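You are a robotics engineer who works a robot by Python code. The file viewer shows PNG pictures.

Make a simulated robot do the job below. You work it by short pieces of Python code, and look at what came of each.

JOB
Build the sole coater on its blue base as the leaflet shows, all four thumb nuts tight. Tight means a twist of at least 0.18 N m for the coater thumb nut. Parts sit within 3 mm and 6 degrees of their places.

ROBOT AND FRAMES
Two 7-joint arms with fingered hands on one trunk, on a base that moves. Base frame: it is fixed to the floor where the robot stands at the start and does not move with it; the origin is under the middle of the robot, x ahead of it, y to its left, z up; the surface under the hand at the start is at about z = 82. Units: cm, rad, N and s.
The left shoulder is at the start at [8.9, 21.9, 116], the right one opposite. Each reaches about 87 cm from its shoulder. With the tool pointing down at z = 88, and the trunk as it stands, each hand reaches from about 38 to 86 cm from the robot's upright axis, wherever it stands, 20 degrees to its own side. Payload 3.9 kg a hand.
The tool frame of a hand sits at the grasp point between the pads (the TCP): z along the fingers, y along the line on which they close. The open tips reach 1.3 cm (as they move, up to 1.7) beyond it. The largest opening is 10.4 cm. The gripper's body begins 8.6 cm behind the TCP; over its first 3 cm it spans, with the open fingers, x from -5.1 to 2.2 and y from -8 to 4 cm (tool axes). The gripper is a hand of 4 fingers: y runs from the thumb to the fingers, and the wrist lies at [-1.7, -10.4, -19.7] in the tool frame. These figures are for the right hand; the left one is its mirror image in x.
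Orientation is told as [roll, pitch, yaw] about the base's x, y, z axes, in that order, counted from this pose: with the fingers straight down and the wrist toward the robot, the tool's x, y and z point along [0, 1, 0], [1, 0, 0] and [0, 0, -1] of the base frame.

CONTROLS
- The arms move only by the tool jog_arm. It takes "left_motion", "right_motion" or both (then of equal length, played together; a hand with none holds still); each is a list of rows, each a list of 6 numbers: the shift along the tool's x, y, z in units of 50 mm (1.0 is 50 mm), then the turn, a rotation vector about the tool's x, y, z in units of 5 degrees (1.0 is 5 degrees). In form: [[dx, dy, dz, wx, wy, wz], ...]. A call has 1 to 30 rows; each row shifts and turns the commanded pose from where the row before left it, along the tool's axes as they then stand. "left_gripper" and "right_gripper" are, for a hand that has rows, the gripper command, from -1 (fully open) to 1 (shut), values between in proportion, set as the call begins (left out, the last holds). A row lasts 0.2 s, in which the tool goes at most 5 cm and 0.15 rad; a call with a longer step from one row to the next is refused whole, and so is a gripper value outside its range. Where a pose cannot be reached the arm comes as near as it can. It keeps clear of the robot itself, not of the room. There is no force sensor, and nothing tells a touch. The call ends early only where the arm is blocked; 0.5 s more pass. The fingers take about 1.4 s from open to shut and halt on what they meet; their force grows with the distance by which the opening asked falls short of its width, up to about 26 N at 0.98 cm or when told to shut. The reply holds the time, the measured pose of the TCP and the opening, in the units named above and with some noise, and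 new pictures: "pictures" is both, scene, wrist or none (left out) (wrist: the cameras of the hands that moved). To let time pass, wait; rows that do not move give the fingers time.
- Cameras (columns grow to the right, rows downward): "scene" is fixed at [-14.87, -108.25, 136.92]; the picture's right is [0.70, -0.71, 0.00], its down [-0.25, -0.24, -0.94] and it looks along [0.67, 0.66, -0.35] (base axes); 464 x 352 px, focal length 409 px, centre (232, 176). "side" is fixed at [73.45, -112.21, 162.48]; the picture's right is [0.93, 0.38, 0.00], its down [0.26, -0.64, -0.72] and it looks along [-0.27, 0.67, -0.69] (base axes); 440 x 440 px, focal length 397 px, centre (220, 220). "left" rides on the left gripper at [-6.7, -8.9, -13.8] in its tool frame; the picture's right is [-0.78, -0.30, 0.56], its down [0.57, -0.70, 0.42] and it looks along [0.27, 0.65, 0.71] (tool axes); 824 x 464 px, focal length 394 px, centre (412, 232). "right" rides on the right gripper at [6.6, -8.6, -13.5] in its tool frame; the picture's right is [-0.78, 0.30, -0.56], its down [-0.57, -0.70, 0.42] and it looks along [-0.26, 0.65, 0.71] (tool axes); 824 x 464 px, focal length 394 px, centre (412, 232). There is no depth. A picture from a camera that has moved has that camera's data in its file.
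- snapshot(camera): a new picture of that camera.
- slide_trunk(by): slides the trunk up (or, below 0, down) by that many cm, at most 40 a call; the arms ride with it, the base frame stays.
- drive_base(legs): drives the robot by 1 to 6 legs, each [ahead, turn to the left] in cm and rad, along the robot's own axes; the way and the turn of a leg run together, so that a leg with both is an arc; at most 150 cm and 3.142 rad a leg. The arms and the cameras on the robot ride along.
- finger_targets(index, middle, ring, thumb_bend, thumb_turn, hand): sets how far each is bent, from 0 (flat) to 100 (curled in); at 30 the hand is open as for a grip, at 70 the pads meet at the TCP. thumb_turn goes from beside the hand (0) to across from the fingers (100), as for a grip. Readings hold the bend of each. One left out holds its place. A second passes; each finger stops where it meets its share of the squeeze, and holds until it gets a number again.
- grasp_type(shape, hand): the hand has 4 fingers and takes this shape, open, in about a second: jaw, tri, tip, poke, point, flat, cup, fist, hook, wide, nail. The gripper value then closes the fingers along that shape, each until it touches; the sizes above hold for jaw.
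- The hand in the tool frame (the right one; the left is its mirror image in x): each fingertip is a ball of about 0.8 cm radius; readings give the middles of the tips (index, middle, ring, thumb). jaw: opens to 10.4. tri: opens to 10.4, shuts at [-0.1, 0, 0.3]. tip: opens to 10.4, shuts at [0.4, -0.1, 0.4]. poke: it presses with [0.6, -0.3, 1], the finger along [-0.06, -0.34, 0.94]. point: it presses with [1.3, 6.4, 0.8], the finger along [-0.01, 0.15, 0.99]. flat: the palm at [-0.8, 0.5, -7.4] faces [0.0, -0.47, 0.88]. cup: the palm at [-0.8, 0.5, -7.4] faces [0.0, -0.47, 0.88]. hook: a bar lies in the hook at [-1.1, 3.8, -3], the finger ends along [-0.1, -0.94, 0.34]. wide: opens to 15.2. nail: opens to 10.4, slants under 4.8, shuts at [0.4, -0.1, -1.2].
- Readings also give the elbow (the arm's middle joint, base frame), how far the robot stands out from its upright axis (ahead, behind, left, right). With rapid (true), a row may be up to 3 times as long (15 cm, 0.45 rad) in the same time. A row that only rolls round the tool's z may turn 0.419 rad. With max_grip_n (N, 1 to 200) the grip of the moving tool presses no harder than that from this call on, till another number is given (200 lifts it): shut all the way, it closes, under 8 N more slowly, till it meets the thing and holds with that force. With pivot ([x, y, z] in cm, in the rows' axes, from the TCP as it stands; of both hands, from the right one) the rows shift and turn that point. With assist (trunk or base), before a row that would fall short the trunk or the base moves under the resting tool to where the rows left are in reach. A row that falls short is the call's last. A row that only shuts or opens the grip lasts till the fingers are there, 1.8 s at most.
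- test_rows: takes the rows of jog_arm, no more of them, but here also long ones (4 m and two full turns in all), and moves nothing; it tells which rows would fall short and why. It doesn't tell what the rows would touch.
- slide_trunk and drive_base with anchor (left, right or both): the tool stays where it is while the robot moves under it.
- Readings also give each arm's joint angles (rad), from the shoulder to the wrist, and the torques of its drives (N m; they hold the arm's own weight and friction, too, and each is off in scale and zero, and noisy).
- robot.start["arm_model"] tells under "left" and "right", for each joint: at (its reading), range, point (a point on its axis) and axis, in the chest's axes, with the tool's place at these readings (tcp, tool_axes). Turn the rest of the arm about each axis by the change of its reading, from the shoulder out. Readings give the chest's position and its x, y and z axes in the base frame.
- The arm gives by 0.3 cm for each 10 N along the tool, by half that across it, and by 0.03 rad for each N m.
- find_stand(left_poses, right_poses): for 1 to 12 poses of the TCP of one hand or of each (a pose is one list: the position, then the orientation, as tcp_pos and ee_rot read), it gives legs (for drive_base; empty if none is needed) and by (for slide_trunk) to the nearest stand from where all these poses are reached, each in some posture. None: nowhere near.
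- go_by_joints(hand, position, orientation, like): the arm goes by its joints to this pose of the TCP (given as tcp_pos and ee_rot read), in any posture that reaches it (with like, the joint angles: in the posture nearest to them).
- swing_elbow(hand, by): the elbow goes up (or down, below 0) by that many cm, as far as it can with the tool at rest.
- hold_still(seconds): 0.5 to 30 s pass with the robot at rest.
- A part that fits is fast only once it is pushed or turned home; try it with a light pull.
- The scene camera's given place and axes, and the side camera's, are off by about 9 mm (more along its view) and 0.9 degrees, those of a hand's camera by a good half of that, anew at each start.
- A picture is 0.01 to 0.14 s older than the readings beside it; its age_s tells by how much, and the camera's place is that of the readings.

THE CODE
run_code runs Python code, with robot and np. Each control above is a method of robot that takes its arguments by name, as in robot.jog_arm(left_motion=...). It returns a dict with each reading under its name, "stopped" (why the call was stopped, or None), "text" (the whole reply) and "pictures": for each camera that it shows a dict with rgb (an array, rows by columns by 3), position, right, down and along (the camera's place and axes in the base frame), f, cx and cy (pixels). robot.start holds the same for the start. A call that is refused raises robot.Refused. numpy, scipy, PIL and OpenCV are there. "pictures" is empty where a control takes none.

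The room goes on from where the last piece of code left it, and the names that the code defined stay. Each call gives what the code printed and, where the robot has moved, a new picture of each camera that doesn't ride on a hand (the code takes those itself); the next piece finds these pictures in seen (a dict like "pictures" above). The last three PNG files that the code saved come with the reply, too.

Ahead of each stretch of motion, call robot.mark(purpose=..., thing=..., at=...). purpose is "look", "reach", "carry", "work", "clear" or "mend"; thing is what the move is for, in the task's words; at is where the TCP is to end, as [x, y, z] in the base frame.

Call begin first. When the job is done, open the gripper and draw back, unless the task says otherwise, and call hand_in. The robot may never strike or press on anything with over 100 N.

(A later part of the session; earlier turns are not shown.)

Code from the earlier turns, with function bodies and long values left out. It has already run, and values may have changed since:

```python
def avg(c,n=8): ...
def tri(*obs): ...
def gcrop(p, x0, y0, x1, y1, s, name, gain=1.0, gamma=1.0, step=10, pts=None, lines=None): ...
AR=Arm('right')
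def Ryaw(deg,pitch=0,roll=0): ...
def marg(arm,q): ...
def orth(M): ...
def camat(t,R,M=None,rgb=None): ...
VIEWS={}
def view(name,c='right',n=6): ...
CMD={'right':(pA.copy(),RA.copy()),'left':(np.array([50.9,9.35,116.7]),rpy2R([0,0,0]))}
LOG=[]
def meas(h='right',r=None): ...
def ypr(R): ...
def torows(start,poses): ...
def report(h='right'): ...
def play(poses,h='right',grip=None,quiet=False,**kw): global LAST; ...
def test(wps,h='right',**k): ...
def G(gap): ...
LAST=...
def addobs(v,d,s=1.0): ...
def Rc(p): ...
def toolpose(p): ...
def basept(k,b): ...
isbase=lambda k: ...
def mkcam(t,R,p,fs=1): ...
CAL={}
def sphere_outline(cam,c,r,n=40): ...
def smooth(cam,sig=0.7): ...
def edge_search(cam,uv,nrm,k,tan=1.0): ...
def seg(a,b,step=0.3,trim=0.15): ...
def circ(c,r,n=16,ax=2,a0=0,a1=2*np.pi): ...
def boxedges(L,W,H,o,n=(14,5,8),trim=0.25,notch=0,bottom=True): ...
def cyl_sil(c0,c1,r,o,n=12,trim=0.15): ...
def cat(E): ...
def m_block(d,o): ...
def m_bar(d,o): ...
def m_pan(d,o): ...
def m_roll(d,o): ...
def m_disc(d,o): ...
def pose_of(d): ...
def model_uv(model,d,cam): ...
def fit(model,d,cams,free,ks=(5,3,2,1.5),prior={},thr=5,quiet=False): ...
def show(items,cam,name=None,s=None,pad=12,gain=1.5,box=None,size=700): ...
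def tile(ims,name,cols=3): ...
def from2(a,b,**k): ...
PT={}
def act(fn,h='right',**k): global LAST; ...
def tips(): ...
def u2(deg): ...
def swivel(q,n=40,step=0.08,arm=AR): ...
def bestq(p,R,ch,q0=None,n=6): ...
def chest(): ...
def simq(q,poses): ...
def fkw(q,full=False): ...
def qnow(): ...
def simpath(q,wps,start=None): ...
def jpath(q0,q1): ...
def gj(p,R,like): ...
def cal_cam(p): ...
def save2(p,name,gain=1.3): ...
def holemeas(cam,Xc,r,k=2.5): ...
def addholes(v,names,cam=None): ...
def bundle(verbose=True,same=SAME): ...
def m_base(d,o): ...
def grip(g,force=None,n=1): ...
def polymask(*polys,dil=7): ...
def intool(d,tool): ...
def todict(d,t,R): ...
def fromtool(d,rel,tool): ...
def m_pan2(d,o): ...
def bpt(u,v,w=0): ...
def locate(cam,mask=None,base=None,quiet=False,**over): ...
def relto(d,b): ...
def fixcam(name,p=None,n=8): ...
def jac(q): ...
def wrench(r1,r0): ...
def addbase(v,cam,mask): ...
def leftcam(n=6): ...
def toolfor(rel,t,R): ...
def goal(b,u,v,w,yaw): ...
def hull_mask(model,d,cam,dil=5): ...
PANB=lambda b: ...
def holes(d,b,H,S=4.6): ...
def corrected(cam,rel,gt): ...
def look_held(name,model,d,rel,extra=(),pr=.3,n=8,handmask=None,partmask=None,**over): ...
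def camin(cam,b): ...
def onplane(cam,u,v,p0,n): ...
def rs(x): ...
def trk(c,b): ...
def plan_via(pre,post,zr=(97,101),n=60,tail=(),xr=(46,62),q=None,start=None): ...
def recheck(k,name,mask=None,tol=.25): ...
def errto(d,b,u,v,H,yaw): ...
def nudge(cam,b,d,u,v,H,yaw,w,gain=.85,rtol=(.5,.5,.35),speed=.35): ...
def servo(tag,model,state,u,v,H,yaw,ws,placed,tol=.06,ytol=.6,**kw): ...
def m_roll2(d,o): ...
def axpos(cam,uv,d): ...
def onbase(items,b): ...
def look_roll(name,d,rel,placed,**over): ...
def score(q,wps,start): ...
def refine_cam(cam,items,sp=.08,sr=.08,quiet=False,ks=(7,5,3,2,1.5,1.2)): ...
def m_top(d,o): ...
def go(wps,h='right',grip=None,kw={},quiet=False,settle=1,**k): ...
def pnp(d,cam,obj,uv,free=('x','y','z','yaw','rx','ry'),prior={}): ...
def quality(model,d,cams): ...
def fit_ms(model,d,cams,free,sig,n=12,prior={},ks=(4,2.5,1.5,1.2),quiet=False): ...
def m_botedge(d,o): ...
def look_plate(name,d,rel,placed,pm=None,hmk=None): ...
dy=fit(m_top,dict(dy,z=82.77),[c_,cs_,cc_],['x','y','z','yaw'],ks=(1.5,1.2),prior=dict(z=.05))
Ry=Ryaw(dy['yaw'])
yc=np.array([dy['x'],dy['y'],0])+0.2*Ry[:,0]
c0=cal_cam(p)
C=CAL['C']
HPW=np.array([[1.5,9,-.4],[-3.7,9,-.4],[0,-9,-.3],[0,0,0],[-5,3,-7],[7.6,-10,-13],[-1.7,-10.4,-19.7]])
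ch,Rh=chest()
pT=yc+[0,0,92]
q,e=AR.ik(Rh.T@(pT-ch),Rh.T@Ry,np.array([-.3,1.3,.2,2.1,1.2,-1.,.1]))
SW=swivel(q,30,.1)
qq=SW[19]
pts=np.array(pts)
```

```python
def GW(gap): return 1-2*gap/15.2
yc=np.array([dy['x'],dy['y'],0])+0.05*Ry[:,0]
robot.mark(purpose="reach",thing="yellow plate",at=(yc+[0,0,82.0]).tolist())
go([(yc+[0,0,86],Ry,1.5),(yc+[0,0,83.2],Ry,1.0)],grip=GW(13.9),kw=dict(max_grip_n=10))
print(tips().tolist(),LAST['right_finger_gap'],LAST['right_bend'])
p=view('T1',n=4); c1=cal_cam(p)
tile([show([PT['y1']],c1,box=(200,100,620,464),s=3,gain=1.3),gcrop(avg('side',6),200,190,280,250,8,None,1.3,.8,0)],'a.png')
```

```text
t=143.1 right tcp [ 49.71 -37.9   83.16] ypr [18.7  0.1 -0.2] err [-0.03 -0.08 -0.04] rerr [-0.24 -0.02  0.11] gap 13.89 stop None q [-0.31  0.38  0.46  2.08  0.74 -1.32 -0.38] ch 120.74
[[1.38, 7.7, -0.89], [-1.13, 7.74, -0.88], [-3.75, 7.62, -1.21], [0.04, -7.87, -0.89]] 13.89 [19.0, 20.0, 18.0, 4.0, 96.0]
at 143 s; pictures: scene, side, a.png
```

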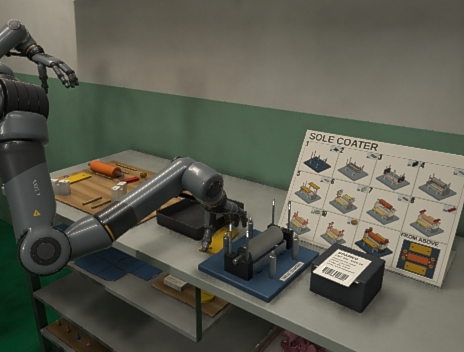

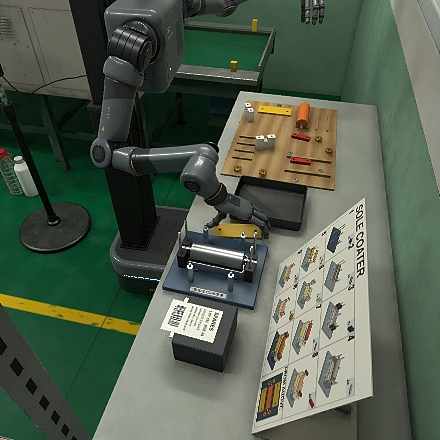

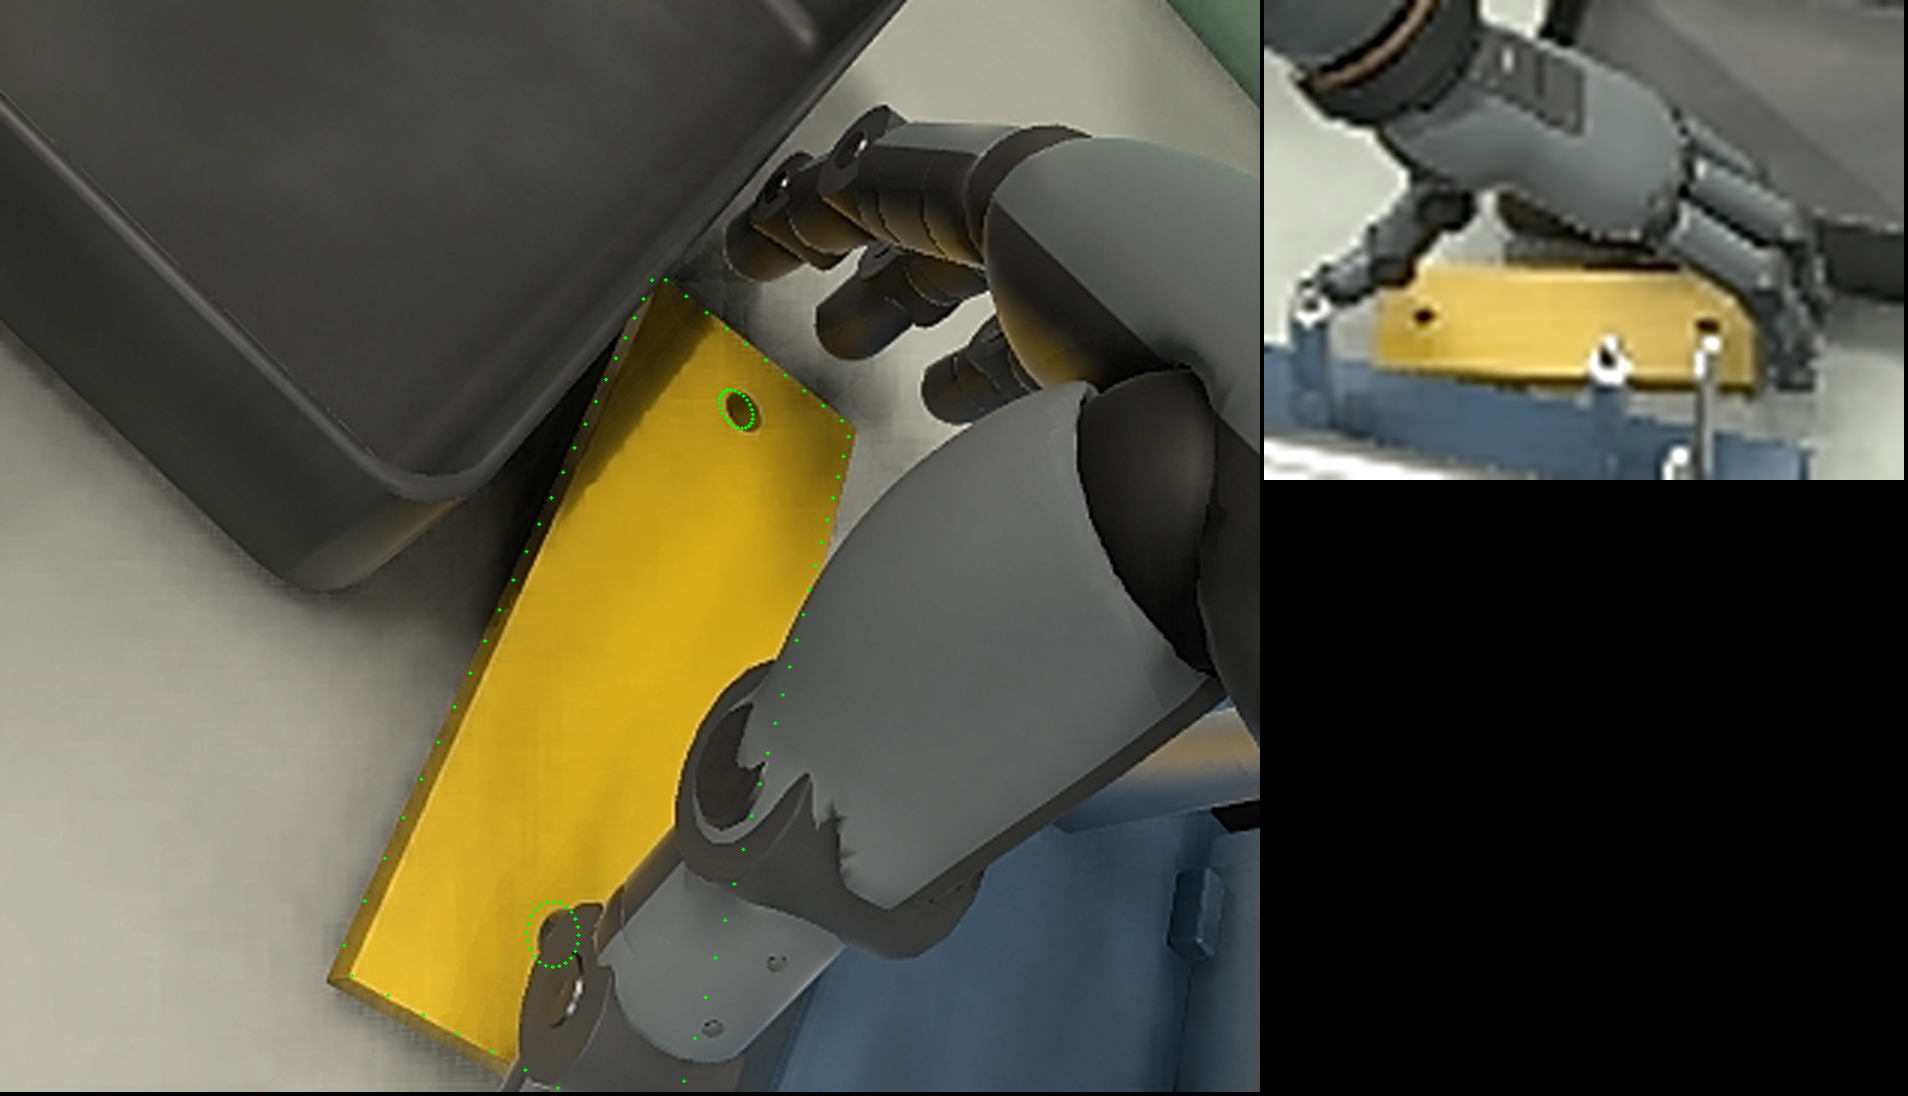

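```python
cam0=camat(np.zeros(3),np.eye(3),CAL['M']['right'])
for nm,tp_,uv in [('T1',(0.04,-7.87,-.89),(389.3,430)),('A',(0.05,-6.05,.1),(392,406)),('C',(0.01,-4.88,.32),(396.7,400)),('N',(.05,-3.09,.31),(405,369.3)),('O2',(-.04,-1.73,.27),(412.7,341))]:
    j=onplane(cam0,*uv,np.array([.95,0,0]),np.array([1.,0,0])); dv=np.array(tp_)-j; print('thumb',nm,j.round(2),'len %.2f outward %.0f'%(np.hypot(*dv[1:]),np.degrees(np.arctan2(-dv[1],dv[2]))))
for nm,tp_,uv in [('T1',(1.38,7.7,-.89),(459,163.3)),('A',(1.21,5.93,.3),(439,200)),('C',(1.12,4.73,.42),(436.7,206.7)),('N',(.91,2.98,.44),(430,226)),('O2',(.82,1.61,.47),(424.3,245))]:
    j=onplane(cam0,*uv,np.array([tp_[0]+.9,0,0]),np.array([1.,0,0])); dv=np.array(tp_)-j; print('index',nm,j.round(2),'len %.2f outward %.0f'%(np.hypot(*dv[1:]),np.degrees(np.arctan2(dv[1],dv[2]))))
a=gcrop(VIEWS['L4'],470,180,590,290,7,None,2.0,.7,0); b=gcrop(avg('scene',12),190,195,260,260,12,None,2.2,.7,0); c_=gcrop(avg('side',12),200,195,280,245,11,None,1.8,.7,0)
tile([a,b,c_],'a.png',2)
```

```text
thumb T1 [ 0.95 -6.2  -2.01] len 2.01 outward 56
thumb A [ 0.95 -5.35 -1.65] len 1.88 outward 22
thumb C [ 0.95 -5.16 -1.84] len 2.18 outward -7
thumb N [ 0.95 -3.97 -1.7 ] len 2.19 outward -24
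thumb O2 [ 0.95 -2.73 -1.55] len 2.08 outward -29
index T1 [ 2.28  6.95 -2.6 ] len 1.87 outward 24
index A [ 2.11  4.91 -1.51] len 2.08 outward 29
index C [ 2.02  4.58 -1.34] len 1.77 outward 5
index N [ 1.81  3.56 -0.96] len 1.51 outward -22
index O2 [ 1.72  2.3  -0.95] len 1.58 outward -26
at 143 s; pictures: a.png
```

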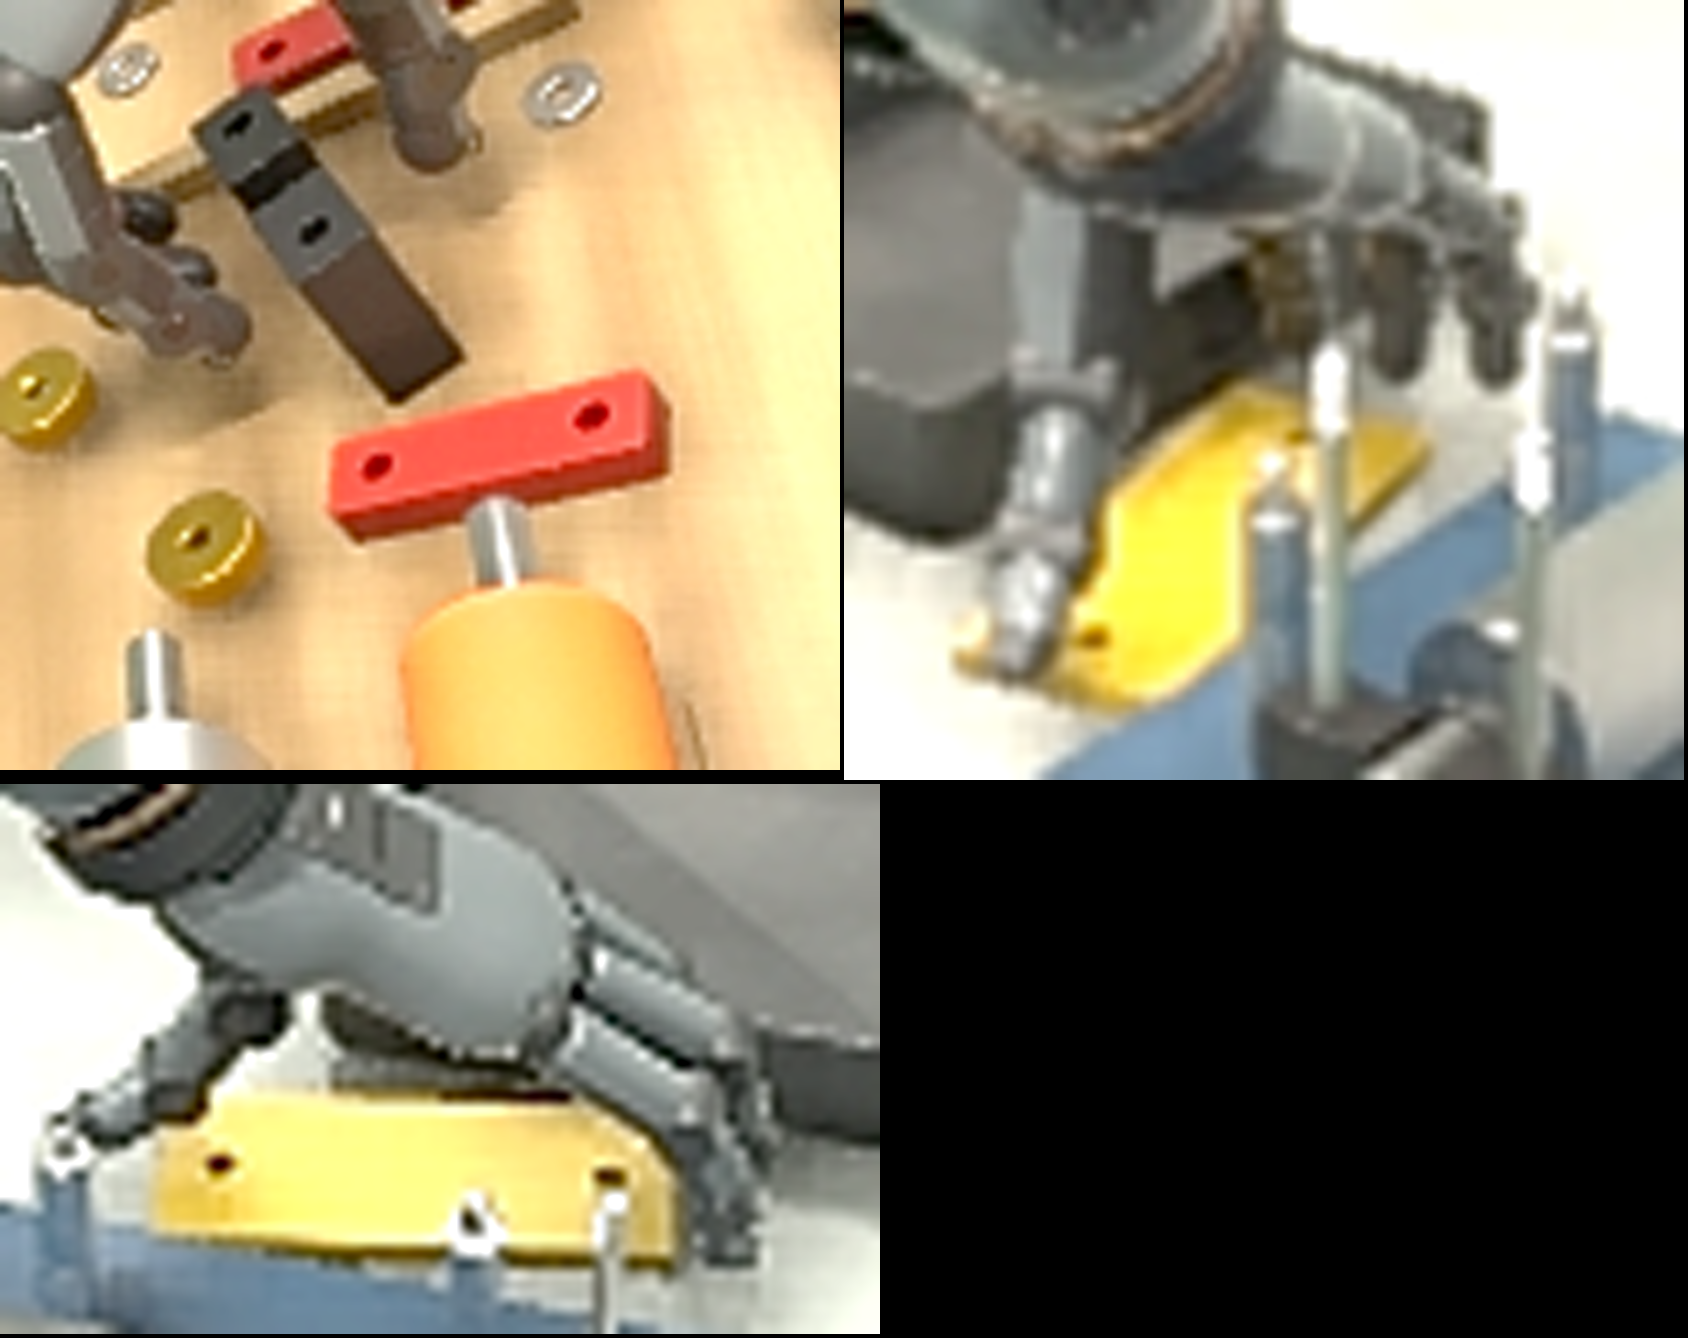

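```python
go([(yc+[0,0,82.25],Ry)],v=.5,settle=0,quiet=True)
robot.mark(purpose="mend",thing="yellow plate",at=[40,-38,82.3])
grip(GW(12.9),4)
p=view('T2',n=4); c1=cal_cam(p)
W=[((45.5,-38.15,82.3),Ryaw(12)),((40,-38.1,82.3),Ryaw(9))]
print(simpath(qnow(),W+[((40,-38.1,90),Ryaw(9)),((40,-38.1,90),Ryaw(99)),((40,-38.1,83),Ryaw(99))],CMD['right'])[0])
tile([show([PT['y1']],c1,box=(200,100,620,464),s=2,gain=1.3),gcrop(avg('side',6),200,190,280,250,8,None,1.3,.8,0)],'a.png')
```

```text
t=144.7 right tcp [ 49.81 -37.77  82.36] ypr [18.7 -0.1 -0.2] err [0.07 0.05 0.11] rerr [-0.2  -0.13  0.11] gap 13.47 stop None q [-0.31  0.37  0.45  2.06  0.74 -1.3  -0.39] ch 120.74
 tips [[1.41, 7.34, -0.68], [-1.1, 7.47, -0.51], [-3.67, 6.79, -0.53], [-0.04, -7.41, -0.66]] [22.0, 22.0, 24.0, 0.0, 97.0]
err 0.000 marg 0.06 q2max 0.77 q6max -1.26 end [-0.35  0.73  0.47  1.9   1.5  -1.84 -1.56] elb [  9. -41. 101.]
at 145 s; pictures: scene, side, a.png
```

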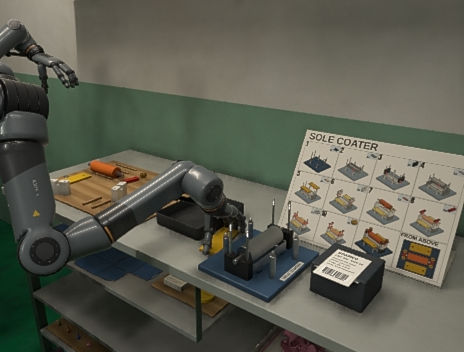

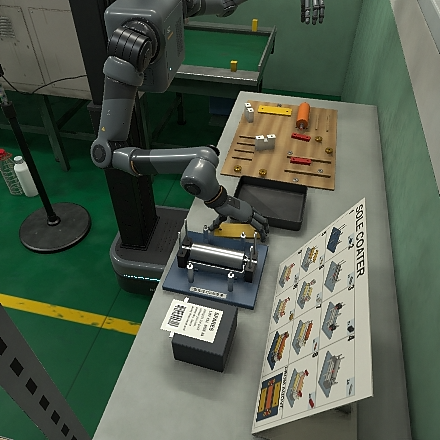

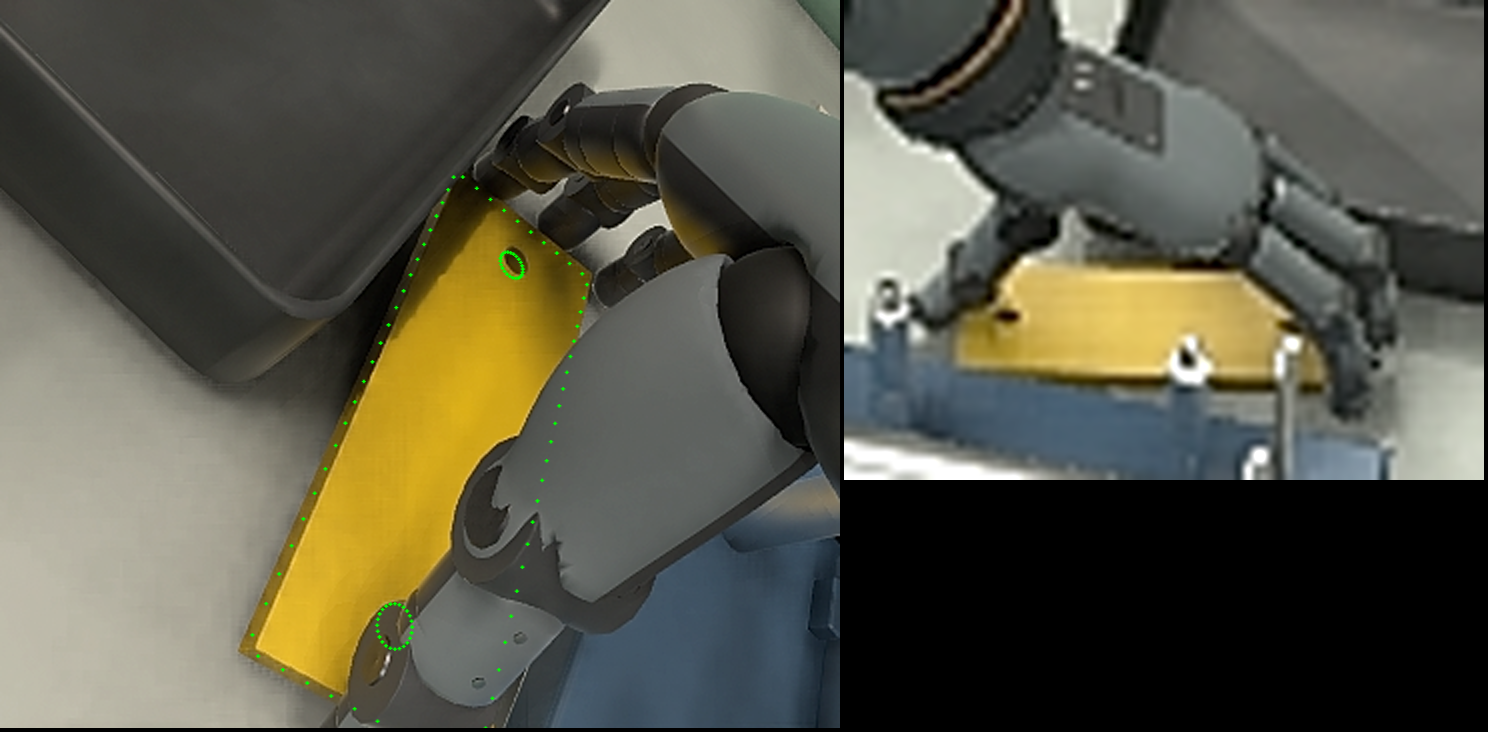

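```python
W=[((45.8,-38.15,82.35),Ryaw(12)),((40.3,-38.1,82.35),Ryaw(9))]
print(simpath(qnow(),W+[((40.3,-38.1,90),Ryaw(9)),((40.3,-38.1,90),Ryaw(-81)),((40.3,-38.1,83),Ryaw(-81)),((40.3,-38.1,97),Ryaw(-81)),(bpt(0,-6.6,13.5),Ryaw(-83)),(bpt(0,-6.6,6),Ryaw(-83))],CMD['right'])[0])
go(W,v=1.0,acc=.4)
p=view('T3',n=4); c1=cal_cam(p); c1['mask']=polymask([(360,464),(375,410),(400,395),(425,370),(425,340),(460,310),(490,260),(560,222),(824,222),(824,464)],[(435,185),(460,150),(560,130),(600,260),(500,255)])
e=dict(dy,x=40.3,y=-38.1,yaw=9); cs_=fixcam('side')
e=fit_ms(m_top,e,[c1],['x','y','yaw'],dict(x=.15,y=.2,yaw=1.5),n=8)
tile([show([(m_top,e)],c1,box=(200,100,620,464),s=2,gain=1.3),show([(m_top,e)],cs_,box=(170,190,260,260),s=8,gain=1.3)],'a.png'); print(tips().tolist())
```

```text
err 0.000 marg 0.03 q2max 0.34 q6max -1.26 end [ 0.33  0.26  0.87  1.58 -0.53 -1.53  0.74] elb [ 25. -26.  96.]
t=147.5 right tcp [ 40.33 -37.9   82.36] ypr [ 8.8 -0.2 -0.2] err [0.03 0.2  0.01] rerr [-0.19 -0.26 -0.18] gap 13.09 stop None q [-0.62  0.22  0.46  2.33  0.66 -1.21 -0.28] ch 120.72
q [5.39, 5.39, 5.39, 5.39, 5.39]
x=40.44(0.01) y=-38.09(0.00) yaw=9.29(0.04) n [50] rms 0.15
[[1.4, 7.21, -0.55], [-1.13, 7.26, -0.45], [-3.5, 6.62, -0.4], [-0.04, -7.3, -0.52]]
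at 148 s; pictures: scene, side, a.png
```

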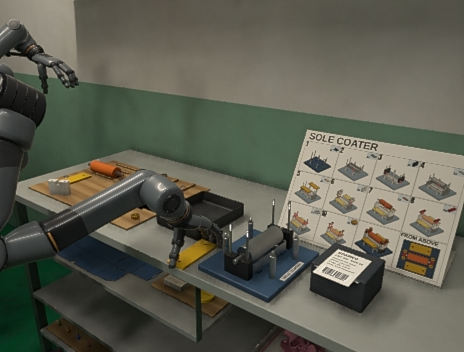

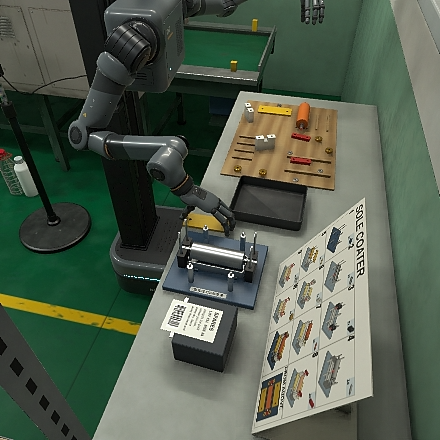

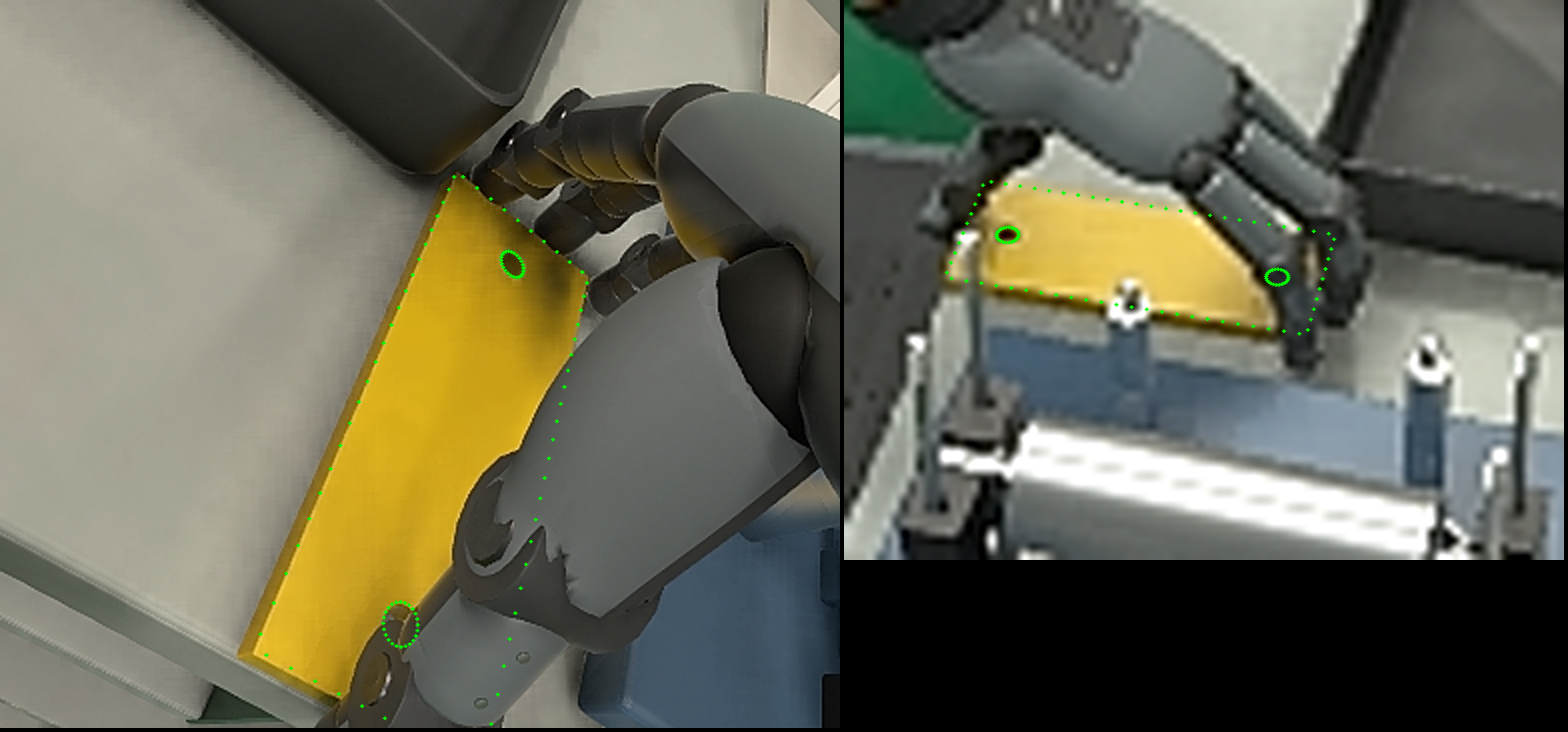

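```python
import inspect
from PIL import Image
for c in ['side','right','left']:
    p=robot.snapshot(camera=c); 
    pp=p['pictures'][c] if 'pictures' in p else p
    im=Image.fromarray(pp['rgb'])
    if c=='side': im=im.resize((880,880),Image.LANCZOS)
    im.save(f'/tmp/cur_{c}.png')
print({k:v for k,v in PT.items()}); print(e); print(LAST['text'])
```

```text
{'pan': (<function m_pan at 0x7f27acaca700>, {'x': 38.27385223790461, 'y': 12.194788916135106, 'z': 85.32992338514039, 'yaw': 9.095997542545142, 'L': 14.193089015746867, 'W': 5.527986917423679, 'H': 2.387125049796142}), 'h1': (<function m_block at 0x7f27acaca5c0>, {'x': 44.62235983055295, 'y': 3.910733356697615, 'z': 87.66022977187819, 'yaw': 32.18686796840828, 'L': 6.8, 'W': 2.0, 'H': 4.76, 'S': 4.6, 'r': 0.34}), 'h2': (<function m_block at 0x7f27acaca5c0>, {'x': 32.634079485246865, 'y': 21.56940069216373, 'z': 87.64976199945802, 'yaw': 123.81513205930669, 'L': 6.8, 'W': 2.0, 'H': 4.76, 'S': 4.6, 'r': 0.34}), 'k1': (<function m_block at 0x7f27acaca5c0>, {'x': 58.3805418610675, 'y': 8.83541175600123, 'z': 87.33431705622381, 'yaw': 116.90706412365539, 'L': 6.745306699287759, 'W': 1.982839424020043, 'H': 4.4324212985894915, 'S': 4.6, 'r': 0.35345373997153734}), 'k2': (<function m_block at 0x7f27acaca5c0>, {'x': 41.645967159958985, 'y': 21.895081074633243, 'z': 87.35026785494782, 'yaw': 114.21659939513602, 'L': 6.745306699287759, 'W': 1.982839424020043, 'H': 4.4324212985894915, 'S': 4.6, 'r': 0.35345373997153734}), 'r1': (<function m_bar at 0x7f27acaca660>, {'x': 58.52283665294261, 'y': 0.14552142796353676, 'z': 84.02593049755735, 'yaw': 8.965353678774925, 'L': 6.8, 'W': 2.0, 'H': 1.12, 'S': 4.6, 'r': 0.34}), 'r2': (<function m_bar at 0x7f27acaca660>, {'x': 55.12400483149594, 'y': 14.900628718759094, 'z': 84.0358504519344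, 'yaw': -2.518616479240806, 'L': 6.8, 'W': 2.0, 'H': 1.12, 'S': 4.6, 'r': 0.34}), 'y1': (<function m_top at 0x7f27acafc9a0>, {'x': 49.75684645219658, 'y': -37.86598867312273, 'z': 82.72419827516642, 'yaw': 18.628895836171406, 'rx': 0, 'ry': 0, 'L': 13.2, 'W': 5.2, 'H': 0.75, 'S': 10, 'r': 0.4}), 'y2': (<function m_bar at 0x7f27acaca660>, {'x': 40.69474580933721, 'y': 30.434601698444798, 'z': 83.62805944645696, 'yaw': 9.305567862267672, 'L': 13.2, 'W': 5.2, 'H': 0.7, 'S': 10, 'r': 0.4}), 'ro': (<function m_roll2 at 0x7f27acafe980>, {'x': 52.7138368109052, 'y': 27.77013700898593, 'z': 85.05565105168412, 'yaw': 98.85549242345117, 'L': 13.2, 'R': 2.2, 'A': 20.2, 'r': 0.595}), 'rs': (<function m_roll2 at 0x7f27acafe980>, {'x': 60.156450392674444, 'y': 28.920038917679427, 'z': 85.05707817308061, 'yaw': 98.7905333129555, 'L': 13.2, 'R': 2.2, 'A': 20.2, 'r': 0.595}), 'n1': (<function m_disc at 0x7f27acaca840>, {'x': 40.2768093498258, 'y': -12.187280420626815, 'z': 84.17615612508379, 'R': 1.27, 'H': 0.8, 'r': 0.29}), 'n2': (<function m_disc at 0x7f27acaca840>, {'x': 48.60240094603635, 'y': -10.963981686313367, 'z': 84.20513249546077, 'R': 1.27, 'H': 0.8, 'r': 0.29}), 'n3': (<function m_disc at 0x7f27acaca840>, {'x': 66.35018125211236, 'y': 9.69988107814574, 'z': 84.22297068754578, 'R': 1.27, 'H': 0.8, 'r': 0.29}), 'n4': (<function m_disc at 0x7f27acaca840>, {'x': 61.45937914485812, 'y': 15.648784694744583, 'z': 84.22904418473382, 'R': 1.27, 'H': 0.8, 'r': 0.29}), 'w1': (<function m_disc at 0x7f27acaca840>, {'x': 53.8526027771142, 'y': 4.434387180941974, 'z': 83.11940764349174, 'R': 0.9, 'H': 0.2, 'r': 0.32}), 'w2': (<function m_disc at 0x7f27acaca840>, {'x': 65.85214911954009, 'y': -2.155253417875753, 'z': 83.09891093144152, 'R': 0.9, 'H': 0.2, 'r': 0.32}), 'w3': (<function m_disc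 at 0x7f27acaca840>, {'x': 59.482054550868654, 'y': -9.856052857358414, 'z': 83.12321826659525, 'R': 0.9, 'H': 0.2, 'r': 0.32}), 'w4': (<function m_disc at 0x7f27acaca840>, {'x': 41.024317092200256, 'y': 35.83946223717032, 'z': 83.04729858001632, 'R': 0.9, 'H': 0.2, 'r': 0.32})}
{'x': 40.43805523346134, 'y': -38.08572726370536, 'z': 82.72419827516642, 'yaw': 9.28964444198977, 'rx': 0, 'ry': 0, 'L': 13.2, 'W': 5.2, 'H': 0.75, 'S': 10, 'r': 0.4}
time_s: 147.5
left_tcp_pos: [45.89, 44.33, 113.83]
left_ee_rot: [-0.004, -0.258, -1.129]
left_finger_gap: 10.38
left_shape: jaw
left_bend: [30.0, 30.0, 30.0, 30.0, 98.0]
left_fingertips: [[-1.21, 5.9, 0.3], [1.07, 5.9, 0.39], [3.49, 5.98, -0.06], [0.01, -5.98, 0.05]]
left_joint angles: [0.595, 1.171, 0.065, 1.585, 2.033, -1.682, -0.838]
left_joint torques: [12.56, 9.43, 11.48, 2.76, 0.57, 1.02, -0.14]
left_elbow: [10.48, 50.97, 114.65]
right_tcp_pos: [40.33, -37.9, 82.36]
right_ee_rot: [-0.004, -0.004, 0.154]
right_finger_gap: 13.09
right_shape: wide
right_bend: [23.0, 23.0, 26.0, 6.0, 97.0]
right_fingertips: [[1.4, 7.21, -0.55], [-1.13, 7.26, -0.45], [-3.5, 6.62, -0.4], [-0.04, -7.3, -0.52]]
right_joint angles: [-0.616, 0.218, 0.457, 2.325, 0.656, -1.208, -0.281]
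right_joint torques: [0.33, 5.24, 4.65, 7.54, -0.37, 0.58, 0.11]
right_elbow: [-2.5, -29.49, 96.89]
right joints allow a turn about the tool's z of: [0.698, -3.665]
trunk travel left (down, up): [-66.0, 28.0]
robot x, y, heading: [-0.15, -0.17, 0.217]
stands out: [60.0, 24.2, 54.5, 51.2]
chest position: [-0.04, 0.12, 120.72]
chest axes: [[0.9774, 0.2114, 0.0001], [-0.2114, 0.9774, -0.0003], [-0.0001, 0.0003, 1.0]]
at 148 s; pictures: cur_side.png, cur_right.png, cur_left.png
```

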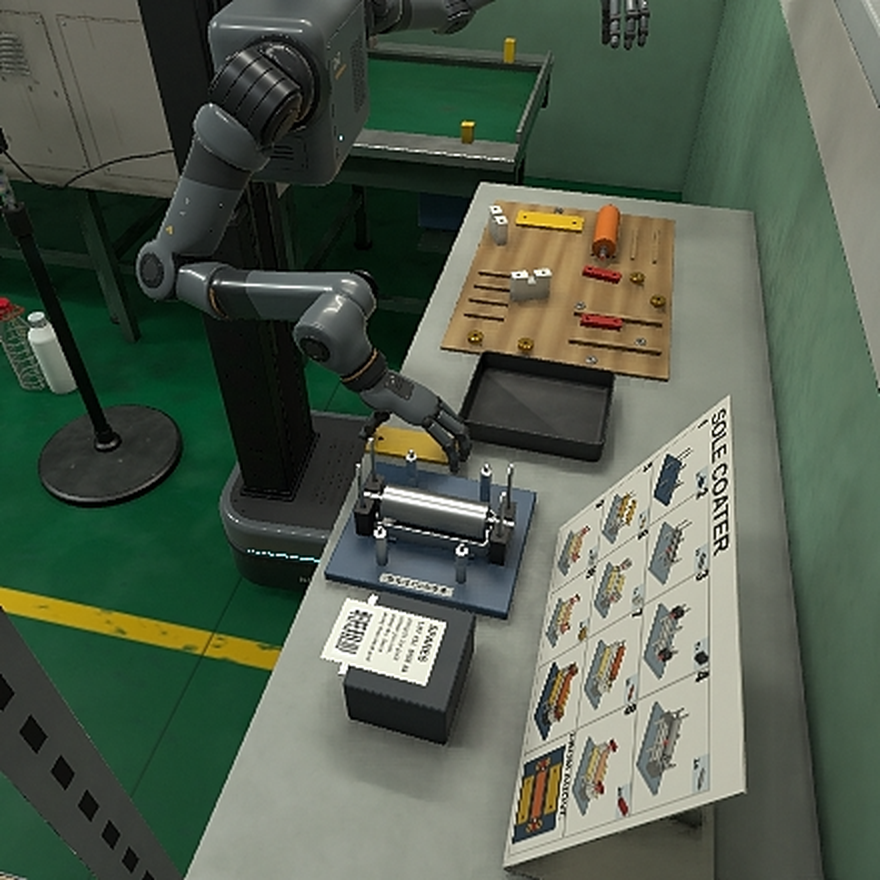

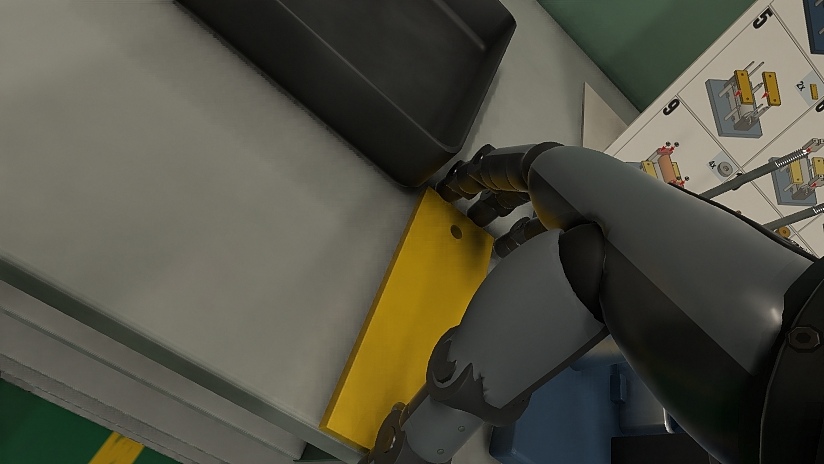

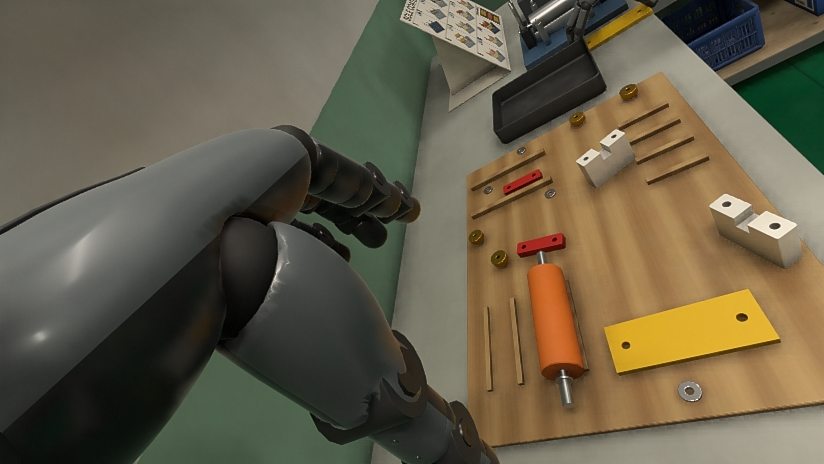

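```python
for i,(c,r) in enumerate(LOG):
    if r['time_s']>100:
        p,R=meas('right',r); T=np.array(r['right_fingertips']); Wd=p+T@R.T
        print(i,r['time_s'],r['right_shape'],'cmd',c['right'][0].round(2),'tcp',p.round(2),ypr(R).round(1),'gap',r['right_finger_gap'],'ty',T[:,1].round(2),'tz',T[:,2].round(2),'Z',Wd[:,2].round(2),r['right_bend'])
```

```text
39 100.7 jaw cmd [60.08 29.41 91.26] tcp [60.2  29.46 91.39] [ 8.4 -0.1 -0. ] gap 3.46 ty [ 2.58  2.59  2.69 -2.75] tz [0.39 0.48 0.08 0.34] Z [91.01 90.92 91.32 91.04] [56.0, 56.0, 55.0, 60.0, 100.0]
40 107.7 jaw cmd [ 48.97 -52.37  94.9 ] tcp [ 49.06 -52.27  94.81] [96.8  0.  -0.2] gap 3.48 ty [ 2.58  2.59  2.61 -2.75] tz [0.39 0.48 0.05 0.34] Z [94.42 94.33 94.77 94.47] [56.0, 56.0, 56.0, 60.0, 100.0]
41 109.0 jaw cmd [ 48.97 -52.37  89.51] tcp [ 48.99 -52.42  89.51] [96.8 -0.1 -0.2] gap 3.48 ty [ 2.58  2.59  2.61 -2.75] tz [0.39 0.48 0.05 0.34] Z [89.12 89.04 89.47 89.16] [56.0, 56.0, 56.0, 60.0, 100.0]
42 109.6 jaw cmd [ 48.87 -52.27  89.25] tcp [ 48.83 -52.27  89.33] [96.8 -0.2 -1.3] gap 3.48 ty [ 2.58  2.59  2.61 -2.75] tz [0.39 0.48 0.05 0.34] Z [88.93 88.88 89.36 88.98] [56.0, 56.0, 56.0, 60.0, 100.0]
43 110.4 jaw cmd [ 48.9  -52.28  88.47] tcp [ 48.87 -52.26  88.42] [96.8 -0.3 -1.3] gap 3.48 ty [ 2.57  2.59  2.61 -2.75] tz [0.45 0.48 0.05 0.34] Z [87.97 87.98 88.46 88.06] [56.0, 56.0, 56.0, 60.0, 100.0]
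44 111.6 jaw cmd [ 49.   -52.31  87.92] tcp [ 49.02 -52.22  87.99] [97.  -0.2 -1.3] gap 3.46 ty [ 2.57  2.59  2.61 -2.75] tz [0.45 0.48 0.05 0.34] Z [87.53 87.54 88.02 87.64] [57.0, 56.0, 56.0, 60.0, 100.0]
45 112.2 jaw cmd [ 48.99 -52.32  87.59] tcp [ 48.87 -52.17  87.67] [96.8 -0.1 -3.2] gap 3.46 ty [ 2.57  2.59  2.61 -2.75] tz [0.45 0.48 0.05 0.34] Z [87.18 87.26 87.8  87.33] [57.0, 56.0, 56.0, 60.0, 100.0]
46 114.3 jaw cmd [ 48.99 -52.32  87.59] tcp [ 48.99 -52.22  87.65] [96.5 -0.1 -3.3] gap 6.0 ty [ 3.72  3.8   3.81 -3.87] tz [0.44 0.39 0.   0.27] Z [87.16 87.33 87.84 87.38] [47.0, 47.0, 47.0, 47.0, 100.0]
47 118.5 jaw cmd [42.11 -5.62 92.22] tcp [41.91 -5.34 92.25] [102.  -10.9   0.1] gap 6.0 ty [ 3.72  3.8   3.81 -3.87] tz [0.44 0.39 0.   0.27] Z [92.52 92.58 92.97 91.25] [47.0, 47.0, 47.0, 47.0, 100.0]
48 119.4 tri cmd [42.11 -5.62 92.22] tcp [41.89 -5.38 92.27] [102.  -11.   -0.1] gap 10.25 ty [ 5.7   5.97 -0.72 -6.01] tz [ 0.39  0.42 -5.23  0.18] Z [92.97 93.   97.27 90.95] [31.0, 30.0, 94.0, 30.0, 98.0]
49 121.3 tri cmd [42.11 -5.62 84.72] tcp [42.05 -5.56 84.8 ] [102.  -10.9   0.1] gap 6.41 ty [ 3.87  3.89 -0.72 -3.87] tz [ 0.37  0.35 -5.46  0.3 ] Z [85.17 85.19 90.02 83.77] [46.0, 46.0, 95.0, 45.0, 100.0]
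50 121.8 tri cmd [42.11 -5.62 84.72] tcp [42.04 -5.56 84.78] [102.  -10.8  -0.1] gap 6.27 ty [ 3.87  3.89 -0.72 -3.87] tz [ 0.37  0.35 -5.46  0.3 ] Z [85.14 85.17 90.01 83.76] [46.0, 46.0, 95.0, 46.0, 100.0]
51 122.5 tri cmd [42.14 -5.75 84.55] tcp [42.13 -5.81 84.88] [102.2 -10.8  -0.2] gap 6.11 ty [ 3.87  3.89 -0.72 -3.79] tz [ 0.37  0.35 -5.46  0.33] Z [85.24 85.27 90.12 83.84] [46.0, 46.0, 95.0, 48.0, 100.0]
52 123.8 tri cmd [42.14 -5.75 84.55] tcp [42.18 -5.8  84.8 ] [102.  -10.5  -0.1] gap 4.6 ty [ 2.85  2.84 -0.75 -3.62] tz [ 0.42  0.44 -5.71  0.28] Z [84.91 84.89 90.28 83.86] [54.0, 54.0, 96.0, 51.0, 100.0]
53 125.3 tri cmd [42.14 -5.75 86.75] tcp [42.22 -5.7  86.78] [102.  -10.9  -0.1] gap 3.67 ty [ 2.37  2.42 -0.36 -3.12] tz [ 0.37  0.39 -6.38  0.31] Z [86.87 86.86 92.98 85.88] [57.0, 57.0, 100.0, 56.0, 100.0]
54 127.0 tri cmd [43.65 -8.57 90.68] tcp [43.7  -8.47 90.56] [100.6   7.3   0.8] gap 3.57 ty [ 2.37  2.42 -0.36 -3.08] tz [ 0.37  0.39 -6.38  0.36] Z [89.9  89.85 96.89 90.6 ] [57.0, 58.0, 100.0, 55.0, 100.0]
55 131.7 tri cmd [ 48.43 -45.03  91.98] tcp [ 48.37 -44.97  91.94] [98.4  8.4  1.7] gap 0.0 ty [ 0.69  0.57 -0.7  -1.16] tz [ 0.56  0.37 -5.44  0.34] Z [91.31 91.46 97.33 91.77] [69.0, 70.0, 95.0, 68.0, 100.0]
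56 135.0 tri cmd [ 49.69 -37.68  90.5 ] tcp [ 49.55 -37.57  90.66] [18.2  0.1  0.2] gap 0.0 ty [ 0.4   0.16 -0.42 -0.61] tz [ 0.37  0.27 -6.43  0.15] Z [90.29 90.39 97.08 90.51] [71.0, 72.0, 100.0, 70.0, 100.0]
57 135.9 wide cmd [ 49.69 -37.68  90.5 ] tcp [ 49.56 -37.56  90.63] [18.3  0.   0.1] gap 14.36 ty [ 8.11  8.25  7.57 -8.06] tz [-1.32 -1.21 -1.16 -1.12] Z [91.95 91.84 91.78 91.75] [15.0, 16.0, 19.0, 0.0, 96.0]
58 137.2 wide cmd [ 49.69 -37.68  96.  ] tcp [ 49.6  -37.59  95.91] [18.3  0.   0.1] gap 15.06 ty [ 8.33  8.3   8.26 -8.33] tz [-1.52 -1.25 -1.61 -1.39] Z [97.43 97.16 97.51 97.3 ] [13.0, 16.0, 13.0, 0.0, 96.0]
59 141.1 wide cmd [ 49.69 -37.68  96.  ] tcp [ 49.57 -37.7   91.93] [18.6  0.1 -0.1] gap 15.07 ty [ 8.33  8.3   8.26 -8.33] tz [-1.52 -1.25 -1.61 -1.39] Z [93.44 93.17 93.54 93.33] [13.0, 16.0, 12.0, 0.0, 96.0]
60 143.1 wide cmd [ 49.74 -37.82  83.2 ] tcp [ 49.71 -37.9   83.16] [18.7  0.1 -0.2] gap 13.89 ty [ 7.7   7.74  7.62 -7.87] tz [-0.89 -0.88 -1.21 -0.89] Z [84.04 84.04 84.38 84.06] [19.0, 20.0, 18.0, 4.0, 96.0]
61 143.8 wide cmd [ 49.74 -37.82  82.25] tcp [ 49.74 -37.81  82.11] [18.7  0.1 -0.2] gap 13.89 ty [ 7.7   7.74  7.62 -7.87] tz [-0.89 -0.88 -1.21 -0.89] Z [82.99 82.99 83.33 83.01] [19.0, 20.0, 18.0, 4.0, 96.0]
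62 144.7 wide cmd [ 49.74 -37.82  82.25] tcp [ 49.81 -37.77  82.36] [18.7 -0.1 -0.2] gap 13.47 ty [ 7.34  7.47  6.79 -7.41] tz [-0.68 -0.51 -0.53 -0.66] Z [83.04 82.88 82.91 83.01] [22.0, 22.0, 24.0, 0.0, 97.0]
63 147.5 wide cmd [ 40.3  -38.1   82.35] tcp [ 40.33 -37.9   82.36] [ 8.8 -0.2 -0.2] gap 13.09 ty [ 7.21  7.26  6.62 -7.3 ] tz [-0.55 -0.45 -0.4  -0.52] Z [82.93 82.84 82.8  82.85] [23.0, 23.0, 26.0, 6.0, 97.0]
at 148 s; pictures: none, as the robot has not moved
```

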